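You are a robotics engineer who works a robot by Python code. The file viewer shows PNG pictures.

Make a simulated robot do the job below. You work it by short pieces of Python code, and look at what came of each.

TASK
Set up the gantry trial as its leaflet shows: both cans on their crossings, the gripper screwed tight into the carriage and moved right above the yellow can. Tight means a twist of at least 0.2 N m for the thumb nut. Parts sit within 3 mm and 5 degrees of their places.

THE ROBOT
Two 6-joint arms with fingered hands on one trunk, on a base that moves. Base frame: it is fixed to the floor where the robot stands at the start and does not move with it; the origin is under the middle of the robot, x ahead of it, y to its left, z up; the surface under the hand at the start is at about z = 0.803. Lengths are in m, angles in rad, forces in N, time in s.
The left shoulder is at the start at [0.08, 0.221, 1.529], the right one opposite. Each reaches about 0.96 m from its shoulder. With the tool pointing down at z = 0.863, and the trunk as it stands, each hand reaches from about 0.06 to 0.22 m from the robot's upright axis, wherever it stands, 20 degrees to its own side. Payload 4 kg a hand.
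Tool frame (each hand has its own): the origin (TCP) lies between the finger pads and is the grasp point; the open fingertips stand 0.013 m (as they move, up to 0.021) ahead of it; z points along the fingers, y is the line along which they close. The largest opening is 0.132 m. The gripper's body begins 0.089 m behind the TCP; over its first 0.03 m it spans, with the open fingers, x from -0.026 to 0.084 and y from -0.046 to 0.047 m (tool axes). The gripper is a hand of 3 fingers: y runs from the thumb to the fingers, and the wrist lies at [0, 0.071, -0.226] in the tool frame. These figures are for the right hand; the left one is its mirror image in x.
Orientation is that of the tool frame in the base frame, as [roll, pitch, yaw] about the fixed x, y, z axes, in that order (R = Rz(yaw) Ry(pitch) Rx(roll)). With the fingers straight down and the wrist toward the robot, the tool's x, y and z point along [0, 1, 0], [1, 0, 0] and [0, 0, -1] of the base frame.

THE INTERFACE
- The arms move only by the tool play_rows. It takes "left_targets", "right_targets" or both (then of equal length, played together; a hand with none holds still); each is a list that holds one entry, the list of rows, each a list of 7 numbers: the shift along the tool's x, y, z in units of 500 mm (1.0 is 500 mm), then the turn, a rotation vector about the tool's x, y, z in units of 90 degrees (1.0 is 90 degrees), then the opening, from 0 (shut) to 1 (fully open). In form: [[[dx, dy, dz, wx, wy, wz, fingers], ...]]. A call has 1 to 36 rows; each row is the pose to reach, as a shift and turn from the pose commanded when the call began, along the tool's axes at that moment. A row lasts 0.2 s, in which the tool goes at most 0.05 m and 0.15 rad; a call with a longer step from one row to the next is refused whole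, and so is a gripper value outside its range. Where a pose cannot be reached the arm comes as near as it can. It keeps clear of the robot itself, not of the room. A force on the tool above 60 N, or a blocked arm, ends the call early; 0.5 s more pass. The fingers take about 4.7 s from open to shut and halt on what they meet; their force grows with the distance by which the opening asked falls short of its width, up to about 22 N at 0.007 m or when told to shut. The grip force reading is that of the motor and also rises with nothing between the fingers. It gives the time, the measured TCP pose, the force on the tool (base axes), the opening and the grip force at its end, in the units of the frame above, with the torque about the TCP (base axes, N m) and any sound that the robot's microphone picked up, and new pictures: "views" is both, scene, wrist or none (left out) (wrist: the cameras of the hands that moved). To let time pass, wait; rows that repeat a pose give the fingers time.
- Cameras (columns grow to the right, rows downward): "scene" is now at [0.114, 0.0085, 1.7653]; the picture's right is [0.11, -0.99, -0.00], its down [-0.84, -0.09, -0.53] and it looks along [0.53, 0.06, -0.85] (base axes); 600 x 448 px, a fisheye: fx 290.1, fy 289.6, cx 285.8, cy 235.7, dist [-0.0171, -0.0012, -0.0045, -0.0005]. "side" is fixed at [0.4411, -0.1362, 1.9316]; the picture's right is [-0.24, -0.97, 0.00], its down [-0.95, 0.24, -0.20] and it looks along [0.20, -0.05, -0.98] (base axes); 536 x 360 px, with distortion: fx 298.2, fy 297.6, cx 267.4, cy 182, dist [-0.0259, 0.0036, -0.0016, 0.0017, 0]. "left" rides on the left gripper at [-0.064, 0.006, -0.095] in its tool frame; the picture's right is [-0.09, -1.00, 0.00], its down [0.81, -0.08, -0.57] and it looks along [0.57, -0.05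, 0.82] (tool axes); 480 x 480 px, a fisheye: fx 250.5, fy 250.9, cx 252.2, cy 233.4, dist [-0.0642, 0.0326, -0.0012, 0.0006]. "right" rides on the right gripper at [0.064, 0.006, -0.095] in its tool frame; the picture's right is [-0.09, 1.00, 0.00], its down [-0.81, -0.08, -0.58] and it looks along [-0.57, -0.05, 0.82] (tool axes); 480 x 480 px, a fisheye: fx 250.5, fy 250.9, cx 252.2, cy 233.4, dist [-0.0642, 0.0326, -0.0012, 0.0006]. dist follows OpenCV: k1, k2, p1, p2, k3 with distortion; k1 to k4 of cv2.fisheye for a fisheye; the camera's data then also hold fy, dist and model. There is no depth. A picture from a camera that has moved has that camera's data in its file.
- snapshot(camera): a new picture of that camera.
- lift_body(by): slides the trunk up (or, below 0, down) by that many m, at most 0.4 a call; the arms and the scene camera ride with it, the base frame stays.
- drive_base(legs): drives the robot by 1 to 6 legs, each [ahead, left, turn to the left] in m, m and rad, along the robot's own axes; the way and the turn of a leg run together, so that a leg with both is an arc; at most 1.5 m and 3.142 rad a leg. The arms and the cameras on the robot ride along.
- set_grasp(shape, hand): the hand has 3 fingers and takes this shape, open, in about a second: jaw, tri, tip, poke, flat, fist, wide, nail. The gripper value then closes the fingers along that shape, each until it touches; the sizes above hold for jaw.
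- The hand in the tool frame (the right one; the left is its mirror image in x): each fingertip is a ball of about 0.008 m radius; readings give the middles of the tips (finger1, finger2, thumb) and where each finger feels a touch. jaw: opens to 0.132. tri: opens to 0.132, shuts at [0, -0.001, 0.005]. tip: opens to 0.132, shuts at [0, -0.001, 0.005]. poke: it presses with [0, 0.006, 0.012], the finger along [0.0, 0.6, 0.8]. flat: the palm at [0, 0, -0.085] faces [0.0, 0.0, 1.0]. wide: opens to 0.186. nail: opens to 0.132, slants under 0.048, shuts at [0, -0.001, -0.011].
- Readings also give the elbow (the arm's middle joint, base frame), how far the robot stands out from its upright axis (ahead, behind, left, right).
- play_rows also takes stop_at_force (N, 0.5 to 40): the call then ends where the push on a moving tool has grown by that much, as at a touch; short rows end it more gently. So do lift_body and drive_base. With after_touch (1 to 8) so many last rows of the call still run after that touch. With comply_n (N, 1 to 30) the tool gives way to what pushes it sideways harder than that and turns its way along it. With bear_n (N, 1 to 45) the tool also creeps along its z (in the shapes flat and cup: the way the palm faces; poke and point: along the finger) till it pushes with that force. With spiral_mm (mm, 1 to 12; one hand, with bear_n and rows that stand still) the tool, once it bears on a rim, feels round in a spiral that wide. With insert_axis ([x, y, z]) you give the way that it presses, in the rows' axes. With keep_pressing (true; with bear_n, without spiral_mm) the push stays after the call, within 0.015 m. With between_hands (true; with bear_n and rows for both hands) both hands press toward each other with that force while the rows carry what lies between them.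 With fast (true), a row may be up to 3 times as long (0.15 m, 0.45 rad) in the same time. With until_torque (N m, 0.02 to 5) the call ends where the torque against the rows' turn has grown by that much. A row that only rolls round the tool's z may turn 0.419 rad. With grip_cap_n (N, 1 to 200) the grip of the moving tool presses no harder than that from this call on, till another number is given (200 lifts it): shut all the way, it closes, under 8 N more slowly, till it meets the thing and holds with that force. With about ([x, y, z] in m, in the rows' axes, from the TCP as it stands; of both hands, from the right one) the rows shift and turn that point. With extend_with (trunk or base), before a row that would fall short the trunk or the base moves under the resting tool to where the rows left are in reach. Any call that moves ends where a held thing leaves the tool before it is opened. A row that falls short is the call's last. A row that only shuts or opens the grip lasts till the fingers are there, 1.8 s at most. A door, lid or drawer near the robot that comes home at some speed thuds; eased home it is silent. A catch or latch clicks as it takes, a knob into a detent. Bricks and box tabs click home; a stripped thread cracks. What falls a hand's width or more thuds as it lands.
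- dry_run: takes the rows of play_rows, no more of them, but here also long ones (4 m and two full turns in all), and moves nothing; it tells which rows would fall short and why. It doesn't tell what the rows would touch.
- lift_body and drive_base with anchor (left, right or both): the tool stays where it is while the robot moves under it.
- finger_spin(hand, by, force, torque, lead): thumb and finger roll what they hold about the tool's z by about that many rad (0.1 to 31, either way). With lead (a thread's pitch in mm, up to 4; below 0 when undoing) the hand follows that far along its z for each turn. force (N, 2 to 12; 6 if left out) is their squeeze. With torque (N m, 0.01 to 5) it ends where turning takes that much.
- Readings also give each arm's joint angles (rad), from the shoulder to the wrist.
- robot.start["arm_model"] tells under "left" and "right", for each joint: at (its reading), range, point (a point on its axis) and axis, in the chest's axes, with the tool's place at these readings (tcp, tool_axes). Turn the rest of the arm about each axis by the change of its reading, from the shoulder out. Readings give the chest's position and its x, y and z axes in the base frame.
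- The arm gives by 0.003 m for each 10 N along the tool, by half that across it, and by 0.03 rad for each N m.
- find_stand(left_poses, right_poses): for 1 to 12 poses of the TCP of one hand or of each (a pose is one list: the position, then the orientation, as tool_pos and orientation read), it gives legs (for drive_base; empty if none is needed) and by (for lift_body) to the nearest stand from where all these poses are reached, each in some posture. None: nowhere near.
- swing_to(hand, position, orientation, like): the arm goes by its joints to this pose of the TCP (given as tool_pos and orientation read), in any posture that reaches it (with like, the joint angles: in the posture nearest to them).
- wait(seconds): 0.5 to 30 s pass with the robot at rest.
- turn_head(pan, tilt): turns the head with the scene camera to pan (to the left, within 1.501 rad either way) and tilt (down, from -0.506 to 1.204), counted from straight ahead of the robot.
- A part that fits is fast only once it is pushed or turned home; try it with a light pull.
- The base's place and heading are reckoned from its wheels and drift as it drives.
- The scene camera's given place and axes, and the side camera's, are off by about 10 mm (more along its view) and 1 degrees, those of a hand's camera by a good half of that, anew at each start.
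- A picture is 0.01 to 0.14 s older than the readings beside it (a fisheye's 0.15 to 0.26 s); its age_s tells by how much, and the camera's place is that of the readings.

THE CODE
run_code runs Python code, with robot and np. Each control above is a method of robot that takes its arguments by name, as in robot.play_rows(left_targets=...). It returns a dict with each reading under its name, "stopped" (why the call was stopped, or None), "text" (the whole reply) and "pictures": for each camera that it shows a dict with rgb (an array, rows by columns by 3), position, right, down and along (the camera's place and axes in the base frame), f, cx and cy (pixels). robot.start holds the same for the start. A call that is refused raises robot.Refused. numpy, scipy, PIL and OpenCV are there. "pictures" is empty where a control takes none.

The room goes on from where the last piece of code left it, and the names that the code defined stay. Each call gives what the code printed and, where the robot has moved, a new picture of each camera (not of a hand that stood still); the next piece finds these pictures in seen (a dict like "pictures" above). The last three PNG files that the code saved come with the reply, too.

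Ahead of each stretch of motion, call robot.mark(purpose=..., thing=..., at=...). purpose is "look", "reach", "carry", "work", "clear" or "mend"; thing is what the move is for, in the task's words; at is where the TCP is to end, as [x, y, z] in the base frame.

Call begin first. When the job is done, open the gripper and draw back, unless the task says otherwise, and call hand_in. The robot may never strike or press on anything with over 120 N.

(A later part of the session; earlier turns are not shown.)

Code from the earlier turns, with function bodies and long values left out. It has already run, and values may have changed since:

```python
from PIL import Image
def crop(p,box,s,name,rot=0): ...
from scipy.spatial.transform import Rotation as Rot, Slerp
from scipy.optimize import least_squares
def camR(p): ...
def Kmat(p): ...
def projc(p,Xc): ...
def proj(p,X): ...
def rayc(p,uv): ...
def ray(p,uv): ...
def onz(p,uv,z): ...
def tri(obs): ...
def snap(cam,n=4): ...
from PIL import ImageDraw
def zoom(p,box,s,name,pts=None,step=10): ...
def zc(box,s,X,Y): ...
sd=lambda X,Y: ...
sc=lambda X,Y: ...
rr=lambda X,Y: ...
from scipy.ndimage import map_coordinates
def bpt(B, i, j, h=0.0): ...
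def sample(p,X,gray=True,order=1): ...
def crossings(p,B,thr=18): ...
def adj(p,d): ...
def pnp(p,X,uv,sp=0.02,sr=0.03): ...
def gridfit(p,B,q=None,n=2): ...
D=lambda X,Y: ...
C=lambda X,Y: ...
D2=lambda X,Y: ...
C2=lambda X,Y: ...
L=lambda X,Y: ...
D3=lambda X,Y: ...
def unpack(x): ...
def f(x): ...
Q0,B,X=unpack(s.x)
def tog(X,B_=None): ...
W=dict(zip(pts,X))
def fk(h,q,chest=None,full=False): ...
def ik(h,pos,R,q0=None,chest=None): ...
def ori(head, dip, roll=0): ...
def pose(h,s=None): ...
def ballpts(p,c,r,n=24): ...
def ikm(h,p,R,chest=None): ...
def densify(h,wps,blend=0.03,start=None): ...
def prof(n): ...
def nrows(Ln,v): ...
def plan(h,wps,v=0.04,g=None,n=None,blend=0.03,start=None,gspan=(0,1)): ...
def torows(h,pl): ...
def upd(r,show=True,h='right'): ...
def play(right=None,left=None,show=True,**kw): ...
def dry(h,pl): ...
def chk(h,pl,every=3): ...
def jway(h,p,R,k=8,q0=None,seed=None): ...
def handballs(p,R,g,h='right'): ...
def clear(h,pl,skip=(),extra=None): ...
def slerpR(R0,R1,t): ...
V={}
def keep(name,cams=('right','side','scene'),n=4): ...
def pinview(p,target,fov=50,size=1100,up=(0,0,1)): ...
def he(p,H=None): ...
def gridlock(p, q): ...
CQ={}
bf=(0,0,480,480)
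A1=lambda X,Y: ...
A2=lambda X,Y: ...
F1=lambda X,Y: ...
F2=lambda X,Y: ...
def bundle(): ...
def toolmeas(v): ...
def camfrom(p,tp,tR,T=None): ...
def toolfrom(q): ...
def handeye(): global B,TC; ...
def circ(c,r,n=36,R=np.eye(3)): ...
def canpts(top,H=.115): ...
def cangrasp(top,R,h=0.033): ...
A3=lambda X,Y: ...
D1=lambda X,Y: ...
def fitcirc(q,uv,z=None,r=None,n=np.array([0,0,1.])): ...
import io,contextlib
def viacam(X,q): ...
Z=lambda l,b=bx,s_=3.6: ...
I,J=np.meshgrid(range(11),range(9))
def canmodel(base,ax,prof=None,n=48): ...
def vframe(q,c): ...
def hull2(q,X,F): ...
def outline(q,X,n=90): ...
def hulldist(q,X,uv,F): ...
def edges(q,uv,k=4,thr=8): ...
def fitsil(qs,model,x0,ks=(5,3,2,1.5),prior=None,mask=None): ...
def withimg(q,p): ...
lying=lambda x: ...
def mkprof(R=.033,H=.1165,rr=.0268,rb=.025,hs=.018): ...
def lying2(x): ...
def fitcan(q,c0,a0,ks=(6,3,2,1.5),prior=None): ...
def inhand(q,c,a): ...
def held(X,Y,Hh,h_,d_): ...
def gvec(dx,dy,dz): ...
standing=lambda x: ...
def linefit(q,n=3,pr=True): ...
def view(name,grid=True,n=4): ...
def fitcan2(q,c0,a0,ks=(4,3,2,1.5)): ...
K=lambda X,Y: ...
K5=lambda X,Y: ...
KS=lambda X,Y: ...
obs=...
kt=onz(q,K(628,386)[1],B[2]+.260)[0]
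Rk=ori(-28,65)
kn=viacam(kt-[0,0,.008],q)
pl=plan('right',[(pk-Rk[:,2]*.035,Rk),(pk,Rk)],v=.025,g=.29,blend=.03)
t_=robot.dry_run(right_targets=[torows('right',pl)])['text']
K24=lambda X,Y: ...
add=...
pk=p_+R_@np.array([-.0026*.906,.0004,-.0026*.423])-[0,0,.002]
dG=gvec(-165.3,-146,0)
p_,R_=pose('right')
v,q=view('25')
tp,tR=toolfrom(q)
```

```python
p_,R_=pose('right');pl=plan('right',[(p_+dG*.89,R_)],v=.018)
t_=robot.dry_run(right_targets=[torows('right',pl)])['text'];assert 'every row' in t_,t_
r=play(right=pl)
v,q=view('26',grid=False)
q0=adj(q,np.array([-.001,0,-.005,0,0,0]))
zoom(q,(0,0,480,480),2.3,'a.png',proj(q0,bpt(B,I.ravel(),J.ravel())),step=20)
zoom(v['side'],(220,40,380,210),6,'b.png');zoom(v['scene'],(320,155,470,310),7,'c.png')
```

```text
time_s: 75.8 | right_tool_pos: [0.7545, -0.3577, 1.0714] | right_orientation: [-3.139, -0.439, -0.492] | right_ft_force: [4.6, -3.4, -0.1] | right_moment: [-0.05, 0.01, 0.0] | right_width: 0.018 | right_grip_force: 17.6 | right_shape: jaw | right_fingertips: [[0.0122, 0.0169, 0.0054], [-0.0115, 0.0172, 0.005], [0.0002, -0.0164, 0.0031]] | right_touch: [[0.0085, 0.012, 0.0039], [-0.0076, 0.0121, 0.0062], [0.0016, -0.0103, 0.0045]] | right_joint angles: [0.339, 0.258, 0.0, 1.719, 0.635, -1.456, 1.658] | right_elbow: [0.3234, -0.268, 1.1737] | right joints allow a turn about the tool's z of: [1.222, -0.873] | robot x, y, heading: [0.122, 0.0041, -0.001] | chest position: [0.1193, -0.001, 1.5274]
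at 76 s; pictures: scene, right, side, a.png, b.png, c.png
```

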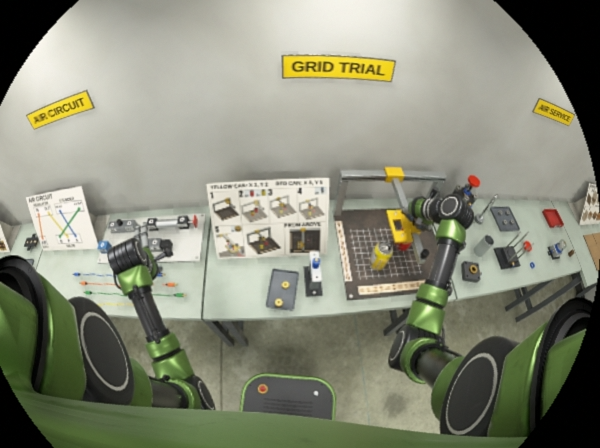

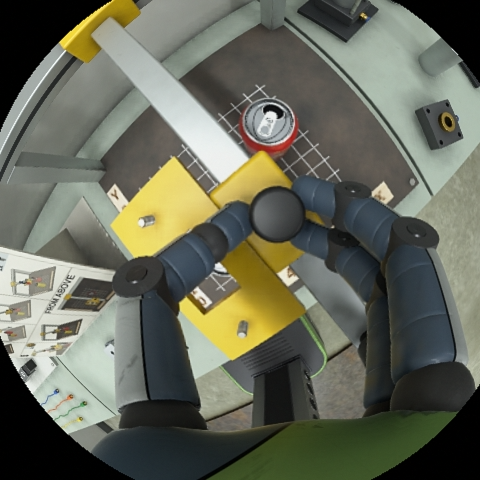

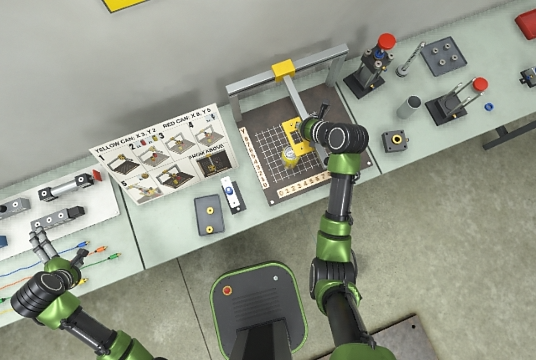

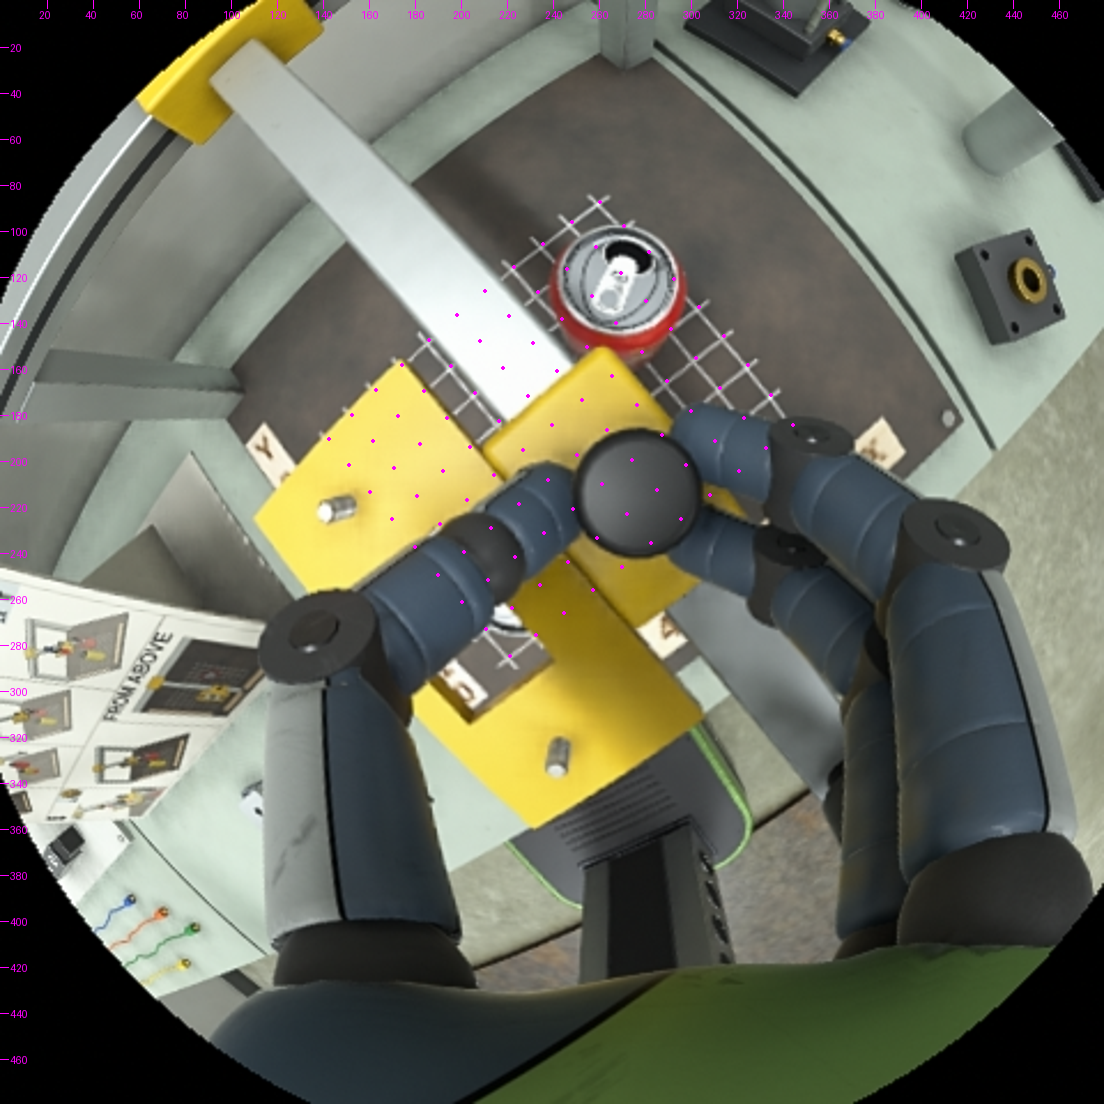

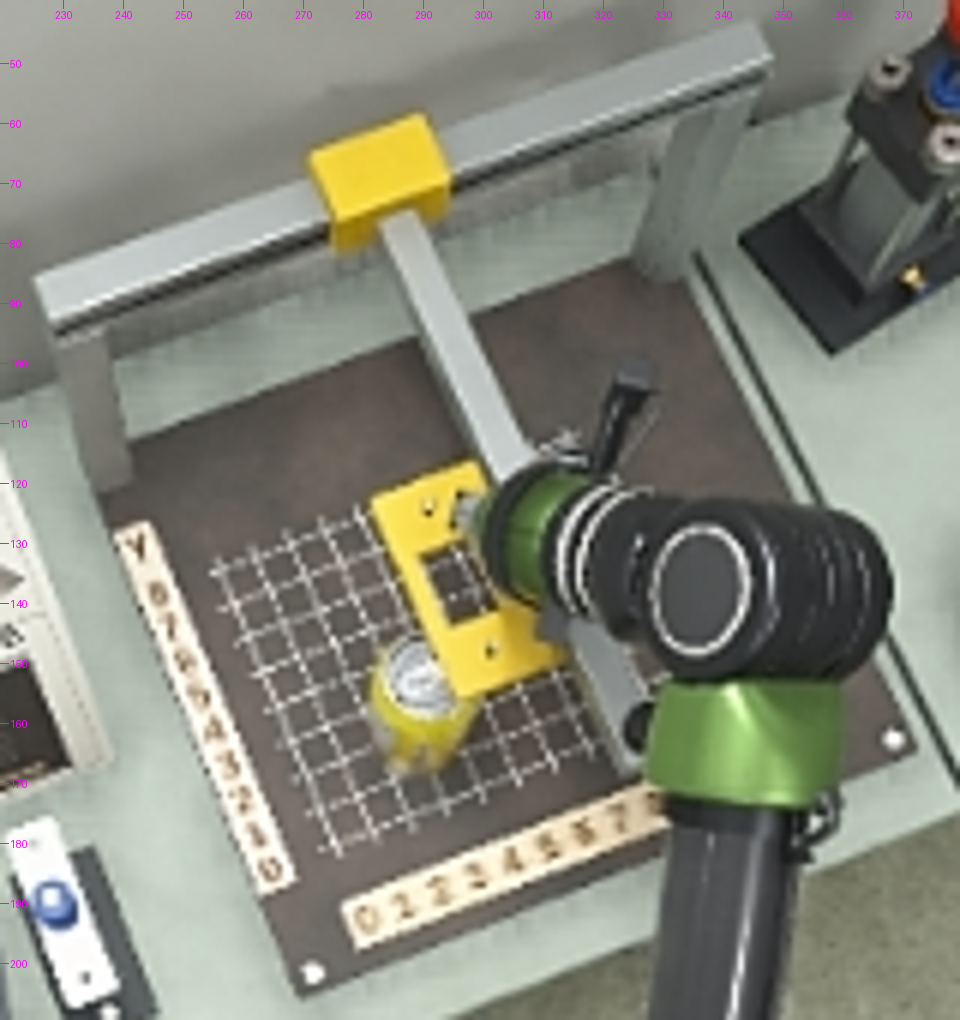

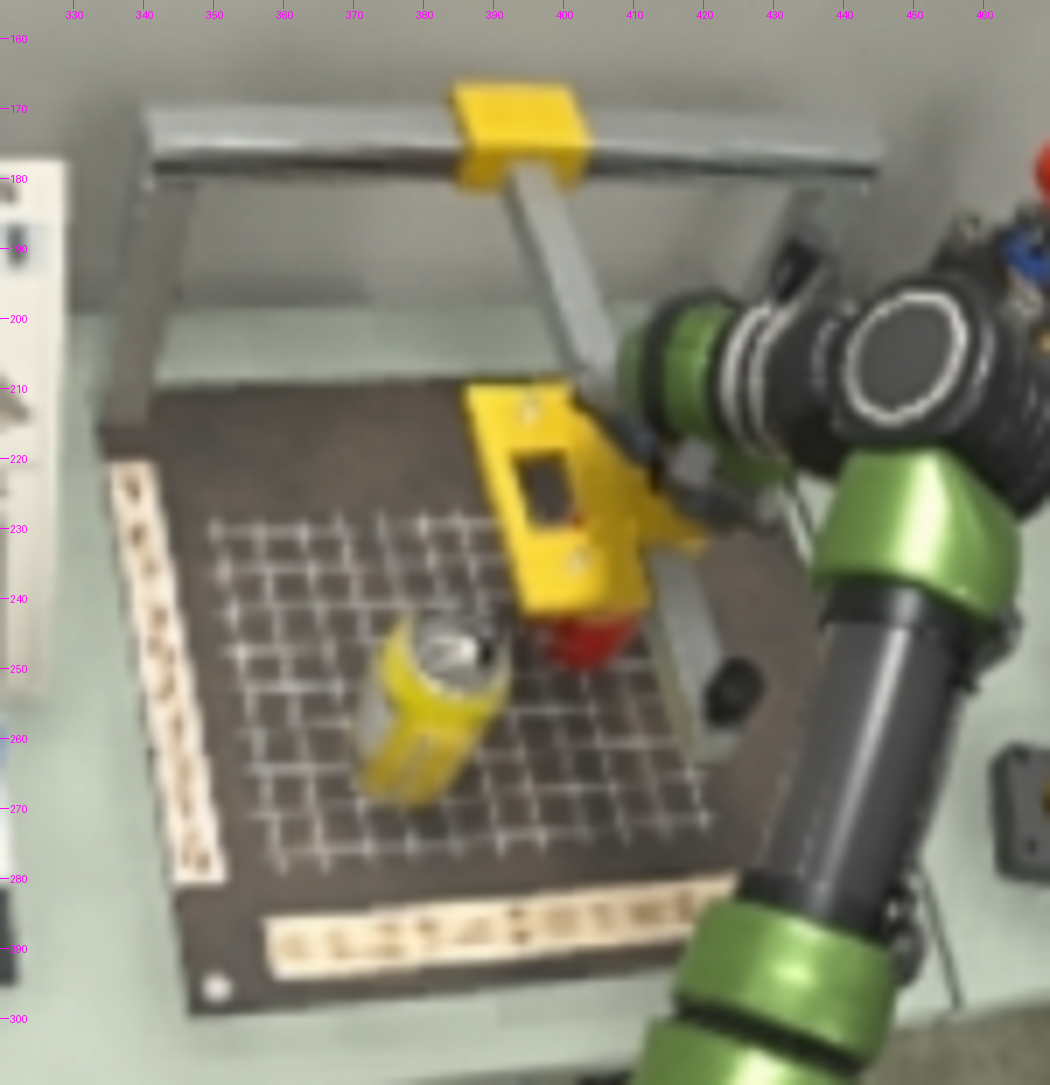

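```python
PH=237.5
def gp(X,Y,H): return bpt(B,np.asarray(X,float)/25,np.asarray(Y,float)/25,np.asarray(H,float)/1000)
def edgeline(q,cx,cy,axis,off,lo,hi,sign,h=None,rng=4.):
    # edge at axis-coordinate c+off; yellow lies on the side 'sign'
    h=PH if h is None else h
    t=np.arange(-rng,rng+.01,.1);u=np.linspace(lo,hi,24);a=q['rgb'].astype(float);yl=(a[...,0]+a[...,1])/2-a[...,2]
    A=(cx,cy)[axis]+off+t[None,:]+0*u[:,None];U=(cy,cx)[axis]+u[:,None]+0*A
    uv=proj(q,(gp(A,U,h) if axis==0 else gp(U,A,h)).reshape(-1,3));p=map_coordinates(yl,[uv[:,1],uv[:,0]],order=1).reshape(A.shape)
    if sign>0: p=p[:,::-1]
    y1,y0=p[:,:6].mean(1),p[:,-6:].mean(1);ok=(y1>60)&(y0<35)
    if ok.sum()<4: return np.nan
    fr=((p-y0[:,None])/(y1-y0+1e-6)[:,None]).clip(0,1).mean(1)[ok];e=(fr-.5)*(2*rng+.1)*(-sign)
    return (cx,cy)[axis]+off+np.median(e)
def plate(q,cx,cy,rng=3.,h=None):
    for it in range(3):
        e=dict(L=edgeline(q,cx,cy,0,-25.6,-55,55,1,h,rng),R=edgeline(q,cx,cy,0,35.3,-57,57,-1,h,rng),F=edgeline(q,cx,cy,1,-60,-22,32,1,h,rng),Bk=edgeline(q,cx,cy,1,60,-22,32,-1,h,rng),
          wL=edgeline(q,cx,cy,0,-15,-19,19,-1,h,rng),wR=edgeline(q,cx,cy,0,15,-19,19,1,h,rng),wF=edgeline(q,cx,cy,1,-22,-12,12,-1,h,rng),wB=edgeline(q,cx,cy,1,22,-12,12,1,h,rng))
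        break
    print({k:round(float(v),1) for k,v in e.items()});return e
def studs(q,cx,cy,ht=249.):
    return np.vstack([circ(gp(cx,cy+s_,h),.0025,12) for s_ in (-42,42) for h in (PH,ht)])
def platepts(cx,cy):
    t=np.linspace(0,1,12);o=[]
    for (x0,x1,y0,y1) in ((-25.6,35.3,-60,60),(-15,15,-22,22)):
        o+=[gp(cx+x0+(x1-x0)*t,cy+y+0*t,PH) for y in (y0,y1)]+[gp(cx+x+0*t,cy+y0+(y1-y0)*t,PH) for x in (x0,x1)]
    return np.vstack(o)
q=CQ['26','right']=linefit(q0,4);print(tog(toolfrom(q)[0]),'bolt',proj(q,W['boltR']),zc(bf,2.3,949,418))
print(fitsil([q],standing,[.2,.125],ks=(3,2,1.5))[0]*1000)
for k in ('23','24'): plate(CQ[k,'right'],240.8,196.3)
plate(CQ['1','side'],240.8,196.3,7)
F_=lambda X,Y:zc(bf,2.3,X,Y)
print([tog(onz(q,F_(*a),B[2]+PH/1000)[0])[:2] for a in ((254,520),(401,359),(535,829),(704,714))],[tog(onz(q,F_(*a),B[2]+.249)[0])[:2] for a in ((327,513),(557,769))])
e=plate(q,84,57.5);qs_=withimg(CQ['1','side'],v['side']);plate(qs_,84,57.5,7)
zoom(q,(70,90,380,370),3.5,'a.png',proj(q,np.vstack([platepts(84,57.5),studs(q,84,57.5)])),step=20)
```

```text
lines 129 median px 0.085
[143.8804  57.7528 255.069 ] bolt [[412.0721 181.6533]] [412.1087 181.2391]
n [78] median px 0.72
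[197.6518 123.7484]
{'L': 215.6, 'R': 276.1, 'F': 135.5, 'Bk': 256.0, 'wL': 226.2, 'wR': 256.3, 'wF': 173.9, 'wB': nan}
{'L': 214.8, 'R': 275.8, 'F': 136.7, 'Bk': 255.8, 'wL': nan, 'wR': 256.1, 'wF': 174.8, 'wB': nan}
{'L': 213.7, 'R': 275.9, 'F': 136.1, 'Bk': 256.6, 'wL': 226.2, 'wR': 254.7, 'wF': 175.5, 'wB': 217.4}
[array([ 63.5892, 118.1477]), array([124.4524, 118.4114]), array([64.4571, -0.014 ]), array([124.6197,   1.3126])] [array([ 89.3425, 100.5923]), array([89.8012, 17.6508])]
{'L': nan, 'R': nan, 'F': -0.6, 'Bk': 118.7, 'wL': nan, 'wR': nan, 'wF': nan, 'wB': nan}
{'L': 58.7, 'R': 119.0, 'F': -1.4, 'Bk': 118.8, 'wL': 71.3, 'wR': nan, 'wF': 37.3, 'wB': 79.7}
at 76 s; pictures: a.png
```

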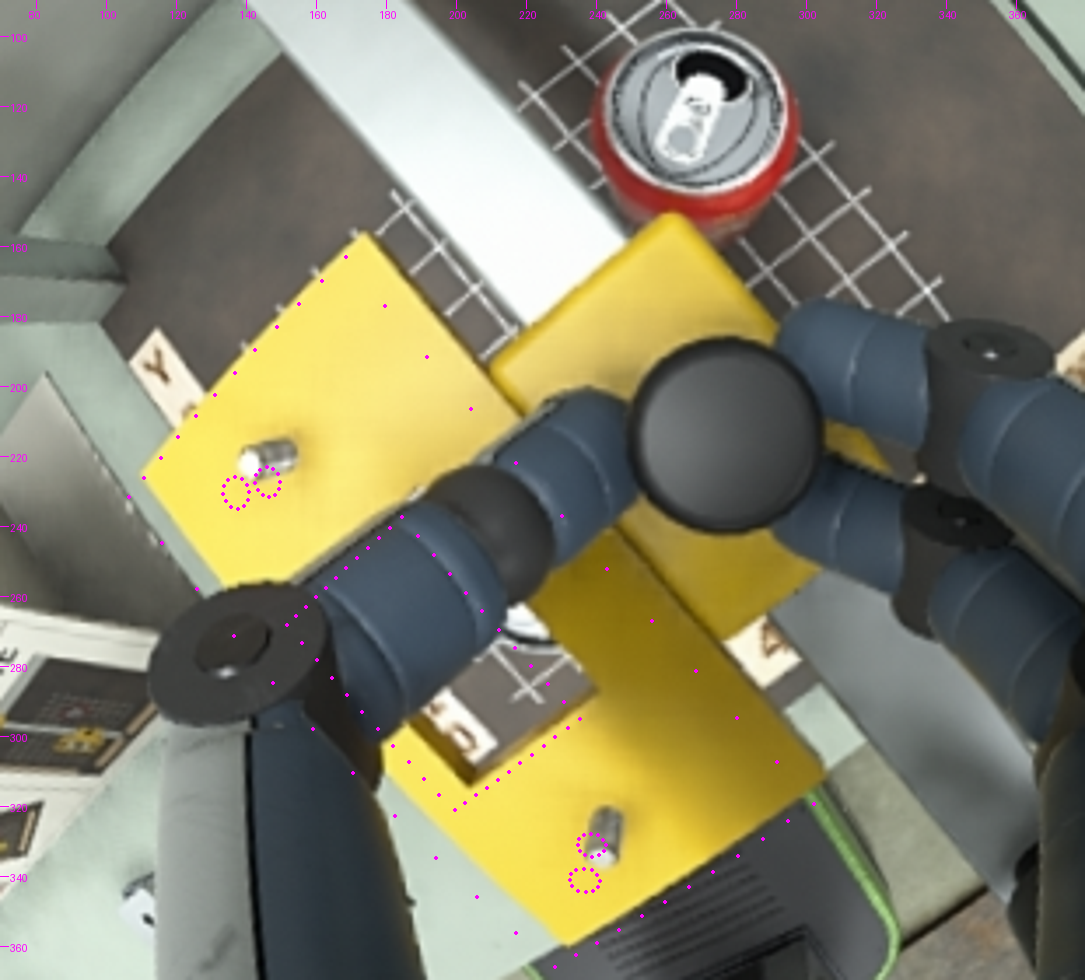

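```python
for k in ('22','23','24','25','26'):
    a=camfrom(V[k]['right'],*toolmeas(V[k]));b=CQ[k,'right'];print(k,(tog(b['position'])-tog(a['position'])).round(1),Rot.from_matrix(camR(b)@camR(a).T).as_rotvec())
xs=np.arange(-110,420,.5);ys=np.arange(330,-100,-.5);XX,YY=np.meshgrid(xs,ys)
def ortho(q,h=0): return sample(q,gp(XX,YY,h),gray=False)
o26=ortho(q);o1=ortho(linefit(CQ['1','right']));o23=ortho(CQ['23','right'])
Image.fromarray(o26).save('a.png');Image.fromarray(o1).save('b.png');Image.fromarray(o23).save('c.png')
```

```text
22 [ 1.7 -0.8 -5.5] [-0.0004 -0.0091  0.0019]
23 [-1.3 -5.5 -5.9] [ 0.0024 -0.0076 -0.0013]
24 [-1.6 -4.5 -4.8] [-0.0001 -0.0033 -0.0002]
25 [-1.1 -4.9 -4.9] [-0.0008 -0.002   0.0003]
26 [ 4.3 -3.7 -5.6] [ 0.0065 -0.0091 -0.001 ]
lines 804 median px 0.081
at 76 s; pictures: a.png, b.png, c.png
```

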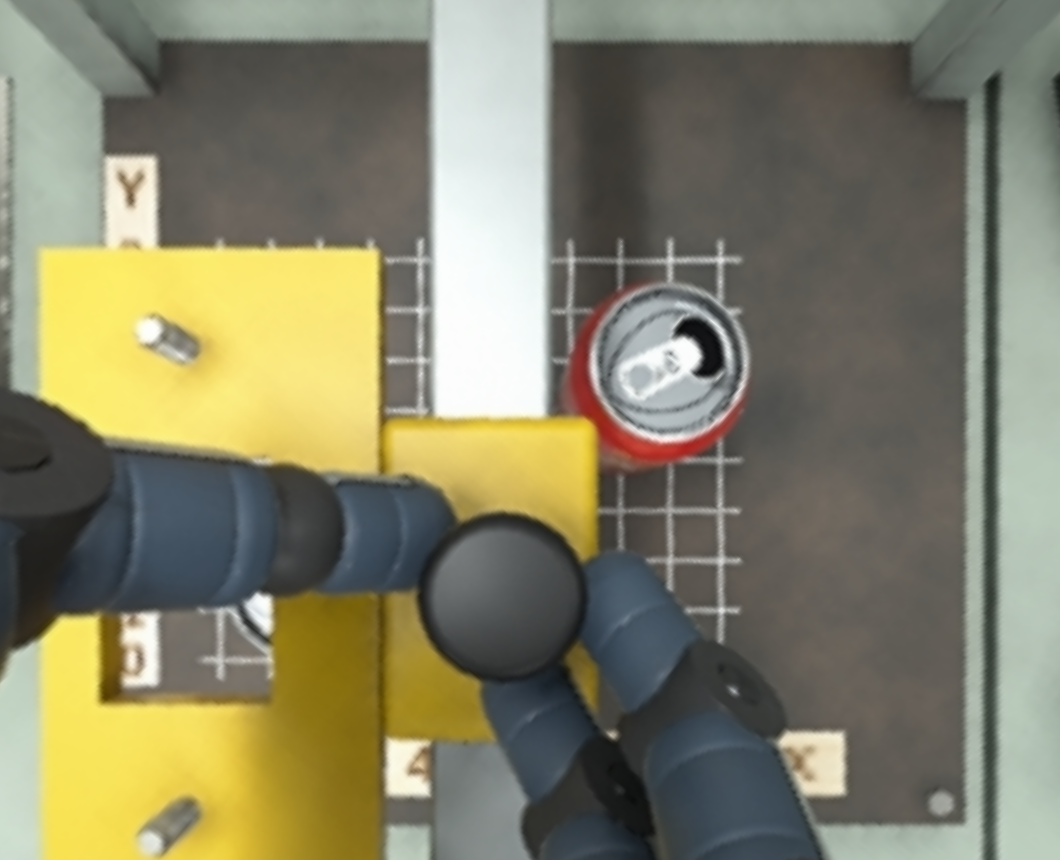

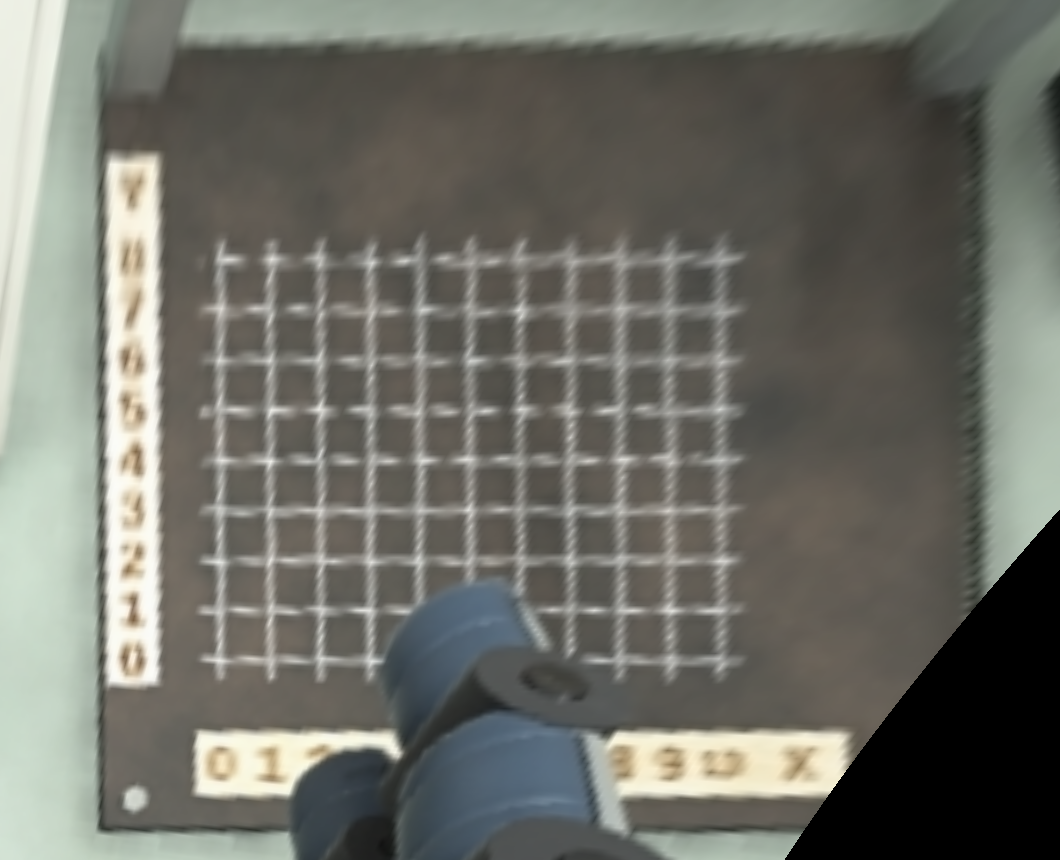

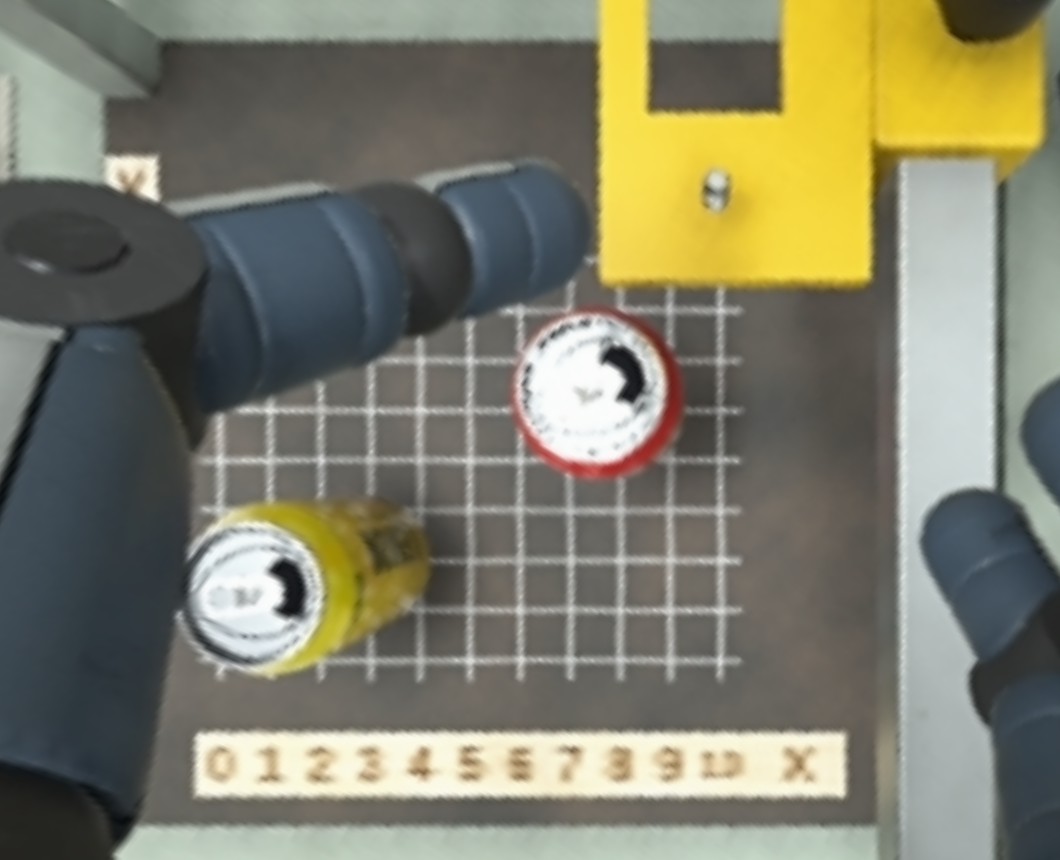

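```python
def linesamples(q):
    g=q['rgb'].astype(float)[...,1];t=np.linspace(-.22,.22,45)
    S=[(0,i,u) for i in range(11) for u in (np.arange(-1,9)[:,None]+[.22,.4,.6,.78]).ravel() if -.25<u<8.25]+[(1,j,u) for j in range(9) for u in (np.arange(-1,11)[:,None]+[.22,.4,.6,.78]).ravel() if -.25<u<10.25]
    S=np.array(S);ax=S[:,0].astype(int)
    def P3(a,u): m=ax.reshape((-1,)+(1,)*(a.ndim-1))==0;return bpt(B,np.where(m,a,u),np.where(m,u,a))
    a=S[:,1,None,None]+t[None,:,None]+np.zeros(5);u=S[:,2,None,None]+np.linspace(-.08,.08,5)+0*a
    uv=proj(q,P3(a,u).reshape(-1,3));prf=map_coordinates(g,[uv[:,1],uv[:,0]],order=1).reshape(a.shape).mean(2)
    sat=map_coordinates(np.ptp(q['rgb'].astype(float),axis=2),[uv[:,1],uv[:,0]],order=1).reshape(a.shape).mean(2).max(1)
    l,h_=prf[:,:6].mean(1),prf[:,-6:].mean(1);d=prf-(l[:,None]+(h_-l)[:,None]*np.linspace(0,1,45));hi=d.max(1)
    w_=np.clip(d-.25*hi[:,None],0,None)+1e-9;c=(w_*t).sum(1)/w_.sum(1);sd_=np.sqrt((w_*(t-c[:,None])**2).sum(1)/w_.sum(1))
    ok=(hi>30)&(abs(l-h_)<12)&(l>25)&(l<140)&(sd_<.085)&(abs(c)<.04)&(sat<40)
    UV=proj(q,P3(S[:,1]+c,S[:,2]));tn=proj(q,P3(S[:,1]+c,S[:,2]+.04))-UV;tn/=np.linalg.norm(tn,axis=1)[:,None];dn=proj(q,P3(S[:,1]+c+.04,S[:,2]))-UV
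    return S[ok],UV[ok],abs(dn[:,0]*tn[:,1]-dn[:,1]*tn[:,0])[ok]
def lineres(qq,Sk,UV,sc_):
    r=ray(qq,UV);X=qq['position']+r*((B[2]-qq['position'][2])/r[:,2])[:,None];return (tog(X)[np.arange(len(Sk)),Sk[:,0].astype(int)]-Sk[:,1]*25)*sc_
def lens(q,k):
    q=dict(q);q['f']=250.5+k[0];q['fy']=250.9+k[1];q['cx']=252.2+k[2];q['cy']=233.4+k[3];q['dist']=np.array([-0.0642+k[4],0.0326+k[5],-0.0012,0.0006]);return q
ks_=['0','1','2','5','6','7','8','9','10','11','15','16','20','21','22','23','24','26'];LS={k:linesamples(CQ[k,'right']) for k in ks_}
from scipy.sparse import lil_matrix
def f(x): return np.concatenate([lineres(lens(adj(CQ[k,'right'],x[6+6*i:12+6*i]),x[:6]),*LS[k]) for i,k in enumerate(ks_)])
x0=np.zeros(6+6*len(ks_));print('before',np.median(abs(f(x0))),np.std(f(x0)))
import time;t0=time.time()
s_=least_squares(f,x0,x_scale=np.r_[1,1,1,1,.01,.01,np.ones(6*len(ks_))*.003],loss='soft_l1',f_scale=.2,max_nfev=15)
print('after',np.median(abs(s_.fun)),np.std(s_.fun),s_.x[:6],time.time()-t0)
for i,k in enumerate(ks_):
    a=camfrom(V[k]['right'],*toolmeas(V[k]));b=adj(CQ[k,'right'],s_.x[6+6*i:12+6*i]);print(k,len(LS[k][0]),(tog(b['position'])-tog(CQ[k,'right']['position'])).round(1),(tog(b['position'])-tog(a['position'])).round(1),Rot.from_matrix(camR(b)@camR(a).T).as_rotvec(),tog(b['position']).round())
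```

```text
before 0.10210232596287815 0.17887487516152326
after 0.10111832494691171 0.17522080136742219 [ 0.621   0.7049  0.4212 -0.8807 -0.0004 -0.0002] 7.345815420150757
0 615 [-0.7  0.5  0.7] [ 2.8 -2.4 -2.4] [0.0028 0.0008 0.0015] [-104.   -9.  270.]
1 660 [-0.3 -0.7 -0.1] [ 5.5  1.8 -5.9] [-0.0034 -0.0075 -0.002 ] [-183. -217.  348.]
2 449 [-0.4 -1.3 -0.9] [ 4.6  2.5 -6.2] [-0.0022 -0.006  -0.0001] [-166. -102.  348.]
5 465 [-0.6 -0.6  0.5] [ 1.6  0.2 -4.5] [-0.005  -0.0052 -0.001 ] [-43. -68. 307.]
6 485 [-0.2 -0.4  0.5] [-2.1 -2.  -1.2] [-0.0066 -0.008   0.0044] [198.  -9. 197.]
7 464 [ 0.1 -0.2  0.5] [-0.  -2.5 -1.3] [-0.0042 -0.0048 -0.0024] [236.  14. 151.]
8 473 [-0.1 -0.1  0.4] [ 5.  -3.7 -1.3] [-0.0068 -0.005  -0.0017] [ 65.  40. 161.]
9 254 [ 0.4  0.2 -0. ] [-2.1 -4.1 -1. ] [-0.01   -0.0074 -0.0014] [152.  96. 113.]
10 276 [ 0.4  0.3 -0. ] [-0.9 -4.  -1. ] [-0.0042 -0.0025  0.0008] [161. 103. 106.]
11 270 [ 0.2 -0.3  0.4] [-0.1 -1.4 -0.5] [ 0.0033  0.0013 -0.002 ] [164.  64. 173.]
15 260 [ 0.2 -0.4  0.3] [-0.  -1.5 -1.1] [-0.0004 -0.0053 -0.0007] [160.  62. 162.]
16 407 [ 0.1 -0.4  0.5] [ 1.9  1.8 -3.7] [ 0.0013 -0.0024 -0.0007] [126.  -6. 198.]
20 154 [-0.1 -0.2  0.5] [ 2.1 -1.9 -0.1] [ 0.0053 -0.0094  0.0052] [ 54. -11. 175.]
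21 159 [-0.1 -0.3  0.5] [ 2.1 -0.2 -0.1] [-0.0004 -0.0037 -0.0011] [ 55. -12. 169.]
22 417 [-0.3 -0.4  0.7] [ 1.4 -1.2 -4.8] [-0.0034 -0.0126  0.0009] [ 42. -39. 277.]
23 363 [ 0.2 -0.   1.1] [-1.1 -5.5 -4.8] [-0.0001 -0.0098 -0.0016] [237.  93. 430.]
24 143 [0.2 0.5 1. ] [-1.4 -4.  -3.7] [-0.0034 -0.0046  0.0003] [303. 212. 374.]
26 103 [ 0.4 -0.3  1. ] [ 4.7 -4.  -4.6] [ 0.0039 -0.0122 -0.0007] [150.  70. 371.]
at 76 s; pictures: none, as the robot has not moved
```

```python
OFFS=dict(L=-25.6,R=35.3,F=-60,Bk=60,wL=-15,wR=15,wF=-22,wB=22)
def platefit(q,cx,cy,rng=3.,n=5):
    for it in range(n):
        with contextlib.redirect_stdout(io.StringIO()): e=plate(q,cx,cy,rng)
        d={k:e[k]-OFFS[k] for k in e};cx=np.nanmean([d[k] for k in ('L','R','wL','wR')]+[np.nan]);cy=np.nanmean([d[k] for k in ('F','Bk','wF','wB')]+[np.nan])
    print(round(cx,2),round(cy,2),{k:round(float(v),1) for k,v in d.items()});return cx,cy
for k in ('23','24'): platefit(CQ[k,'right'],240.8,196.3)
platefit(CQ['1','side'],240.8,196.3,8)
platefit(q,89.5,59);platefit(qs_,88,58,8);
```

```text
241.17 195.63 {'L': 241.2, 'R': 240.9, 'F': 195.4, 'Bk': 195.7, 'wL': 241.2, 'wR': 241.3, 'wF': 195.8, 'wB': nan}
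240.64 196.46 {'L': 240.3, 'R': 240.5, 'F': 196.7, 'Bk': 195.9, 'wL': nan, 'wR': 241.1, 'wF': 196.8, 'wB': nan}
239.96 196.48 {'L': 238.8, 'R': 240.2, 'F': 196.0, 'Bk': 196.7, 'wL': 241.6, 'wR': 239.3, 'wF': 197.9, 'wB': 195.3}
89.81 59.84 {'L': 89.6, 'R': 89.4, 'F': 60.0, 'Bk': 58.8, 'wL': nan, 'wR': 90.4, 'wF': 59.9, 'wB': 60.6}
85.55 59.16 {'L': 84.7, 'R': 85.3, 'F': 59.1, 'Bk': 59.4, 'wL': 86.6, 'wR': nan, 'wF': 59.9, 'wB': 58.2}
at 76 s; pictures: none, as the robot has not moved
```

```python
def orth(q,cx,cy,h,half=45,s=5,marks=None,hy=None):
    hy=hy or half;xs=cx+np.arange(-half,half,1/s);ys=cy-np.arange(-hy,hy,1/s);XX,YY=np.meshgrid(xs,ys);im=Image.fromarray(sample(q,gp(XX,YY,h),gray=False,order=3));d=ImageDraw.Draw(im)
    if marks is not None:
        for X,Y in tog(marks)[:,:2]: u,w_=(X-cx+half)*s,(cy+hy-Y)*s;d.ellipse([u-1,w_-1,u+1,w_+1],fill=(255,0,255))
    return np.array(im)
mr=circ(gp(200,125,0),.0267);my=circ(gp(76,50.5,0),.0267)
qs22=withimg(CQ['1','side'],V['23']['side'])
Image.fromarray(np.vstack([np.hstack([orth(a,200,125,119.5,40,4.5,mr) for a in (CQ['23','right'],q,qs22)]),np.hstack([orth(a,76,50.5,119.5,40,4.5,my) for a in (CQ['23','right'],q,qs22)])])).save('a.png')
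qsc,_=gridlock(v['scene'],adj(v['scene'],np.array([0.002,-0.012,-0.009,0.0119,-0.0036,-0.0165])))
mk=np.vstack([gp([-58,373]*3,[280,280,295,295,310,310],0),platepts(89.8,59.8)])
Image.fromarray(orth(qs_,157,150,PH,250,2.2,mk,hy=200)).save('b.png');Image.fromarray(orth(qsc,157,150,PH,250,2.2,mk,hy=200)).save('c.png')
platefit(qsc,88,58,8);print(tog(qs_['position']),tog(v['side']['position']))
```

```text
17 [ 0.0019 -0.0139 -0.0065  0.0073  0.0003 -0.0165] 0.21776555947519985
87.53 60.15 {'L': 86.4, 'R': 87.6, 'F': 59.9, 'Bk': nan, 'wL': 90.2, 'wR': 85.9, 'wF': nan, 'wB': 60.4}
[-123.7252 -215.9083 1112.0306] [-122.6732 -218.2393 1120.707 ]
at 76 s; pictures: a.png, b.png, c.png
```

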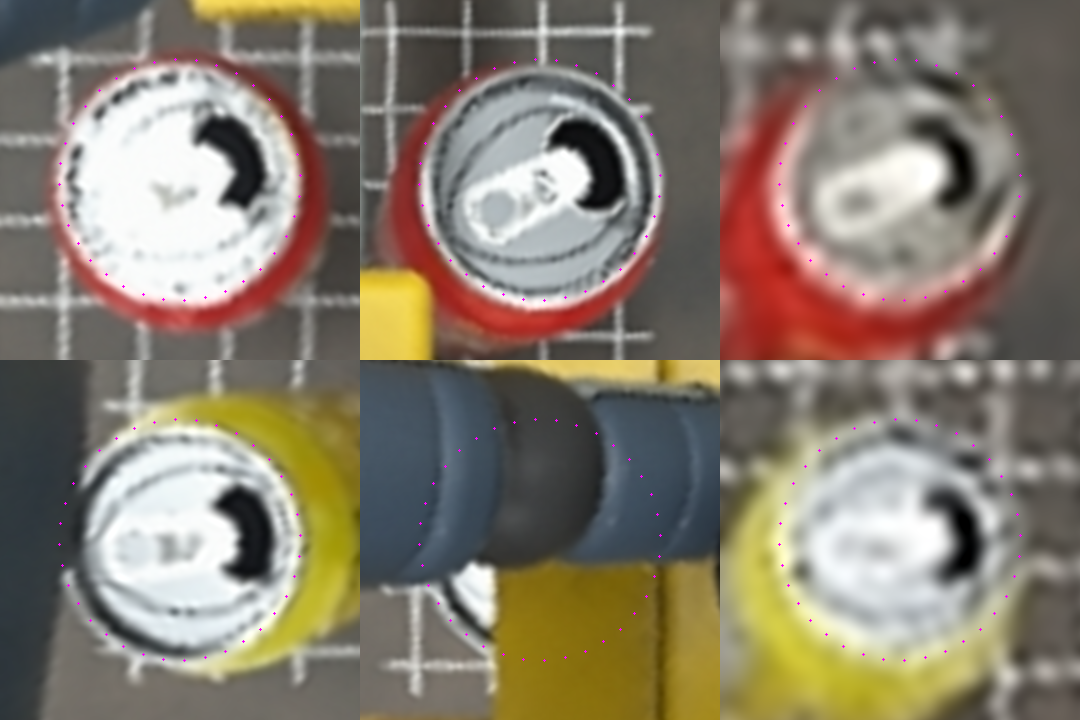

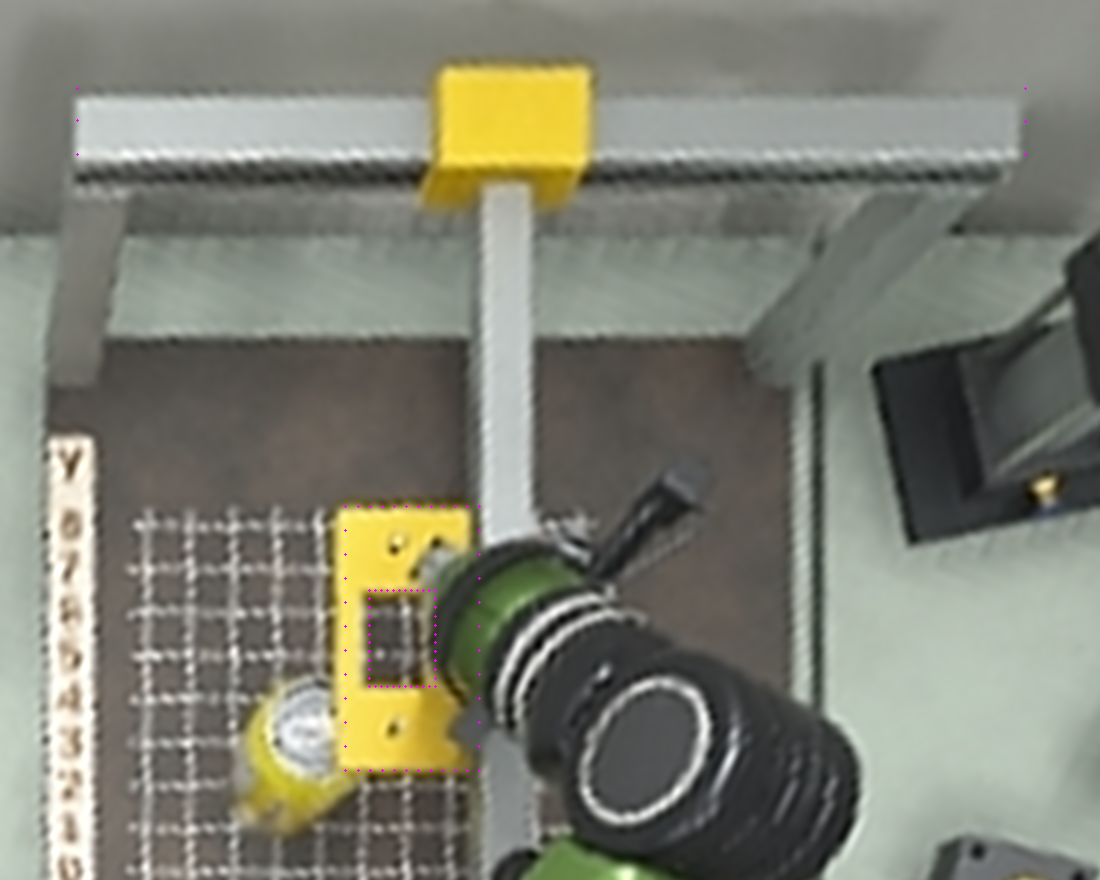

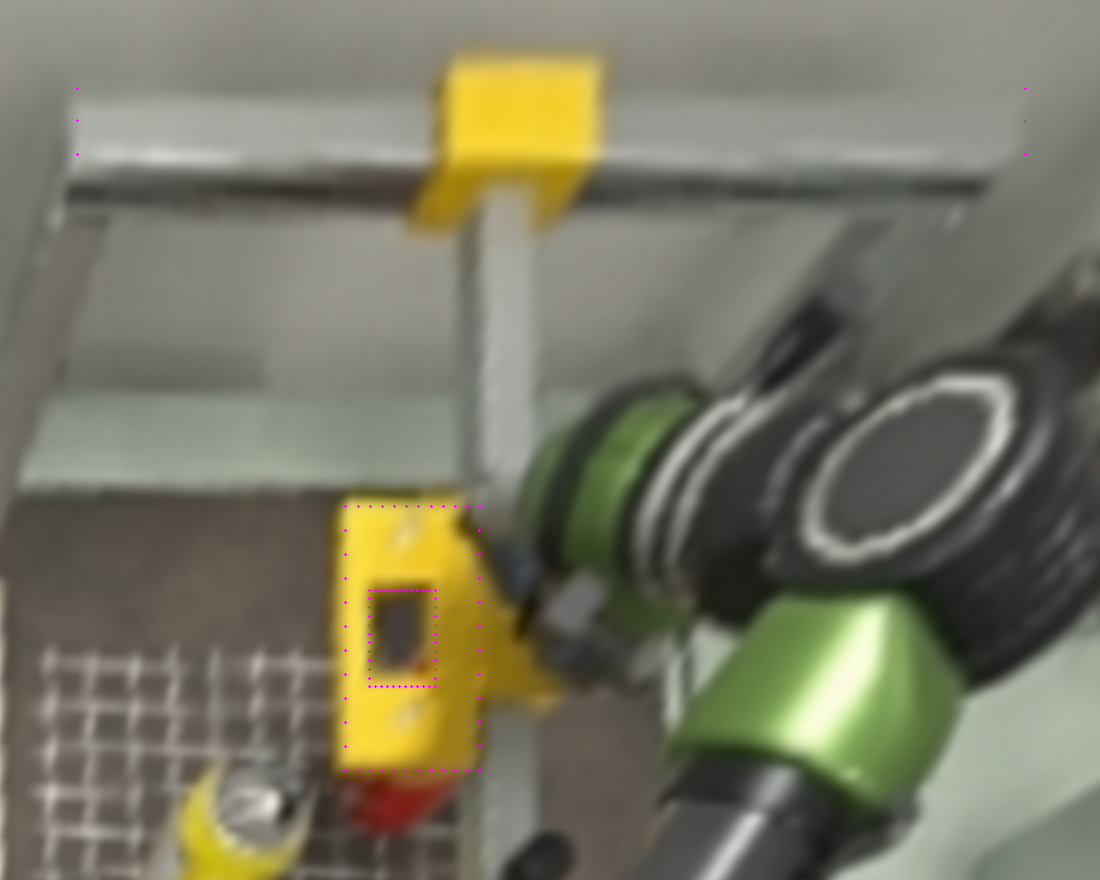

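```python
p_,R_=pose('right');pl=plan('right',[(p_+gvec(-12.2,-9.7,0),R_)],v=.005)
robot.mark(purpose='work',thing='carriage',at=pl[-1][0].tolist())
r=play(right=pl)
v,q=view('27',grid=False,n=6)
q=CQ['27','right']=linefit(adj(q,np.array([-.001,0,-.005,0,0,0])),4);print(tog(q['position']),Rot.from_matrix(camR(q)@camR(camfrom(v['right'],*toolmeas(v))).T).as_rotvec())
qs_=withimg(CQ['1','side'],v['side']);qsc,_=gridlock(v['scene'],adj(v['scene'],np.array([0.002,-0.012,-0.009,0.0119,-0.0036,-0.0165])))
platefit(q,77,50);platefit(qs_,75,50,8);platefit(qsc,75,50,8)
Image.fromarray(np.hstack([orth(q,200,125,119.5,40,6,mr),orth(q,76,50.5,119.5,40,6,my)])).save('a.png')
```

```text
time_s: 77.3 | right_tool_pos: [0.743, -0.3468, 1.0716] | right_orientation: [-3.137, -0.44, -0.494] | right_ft_force: [4.5, -3.3, -0.3] | right_moment: [-0.04, 0.02, 0.0] | right_width: 0.0184 | right_grip_force: 18.0 | right_shape: jaw | right_fingertips: [[0.0122, 0.0169, 0.0054], [-0.0115, 0.0172, 0.005], [0.0002, -0.0164, 0.0031]] | right_touch: [[0.0081, 0.0125, 0.004], [-0.0081, 0.012, 0.0053], [0.0011, -0.0103, 0.0045]] | right_joint angles: [0.325, 0.225, 0.0, 1.765, 0.627, -1.459, 1.677] | right_elbow: [0.3133, -0.2623, 1.1734] | right joints allow a turn about the tool's z of: [1.047, -0.873] | robot x, y, heading: [0.122, 0.0041, -0.001] | chest position: [0.1193, -0.0011, 1.5274]
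lines 181 median px 0.087
[136.2608  60.8544 369.8144] [ 0.0046 -0.0058 -0.0003]
17 [-0.0035 -0.0174 -0.0057  0.0107 -0.0035 -0.0145] 0.22804854166392172
76.43 50.46 {'L': 76.3, 'R': 76.1, 'F': 50.6, 'Bk': 49.4, 'wL': nan, 'wR': 76.9, 'wF': 50.5, 'wB': 51.3}
74.18 50.37 {'L': 73.2, 'R': 74.2, 'F': 50.2, 'Bk': 50.2, 'wL': 75.2, 'wR': nan, 'wF': 51.4, 'wB': 49.8}
74.99 48.96 {'L': 73.8, 'R': 75.1, 'F': 49.3, 'Bk': nan, 'wL': 77.6, 'wR': 73.4, 'wF': nan, 'wB': 48.7}
at 77 s; pictures: scene, right, side, a.png
```

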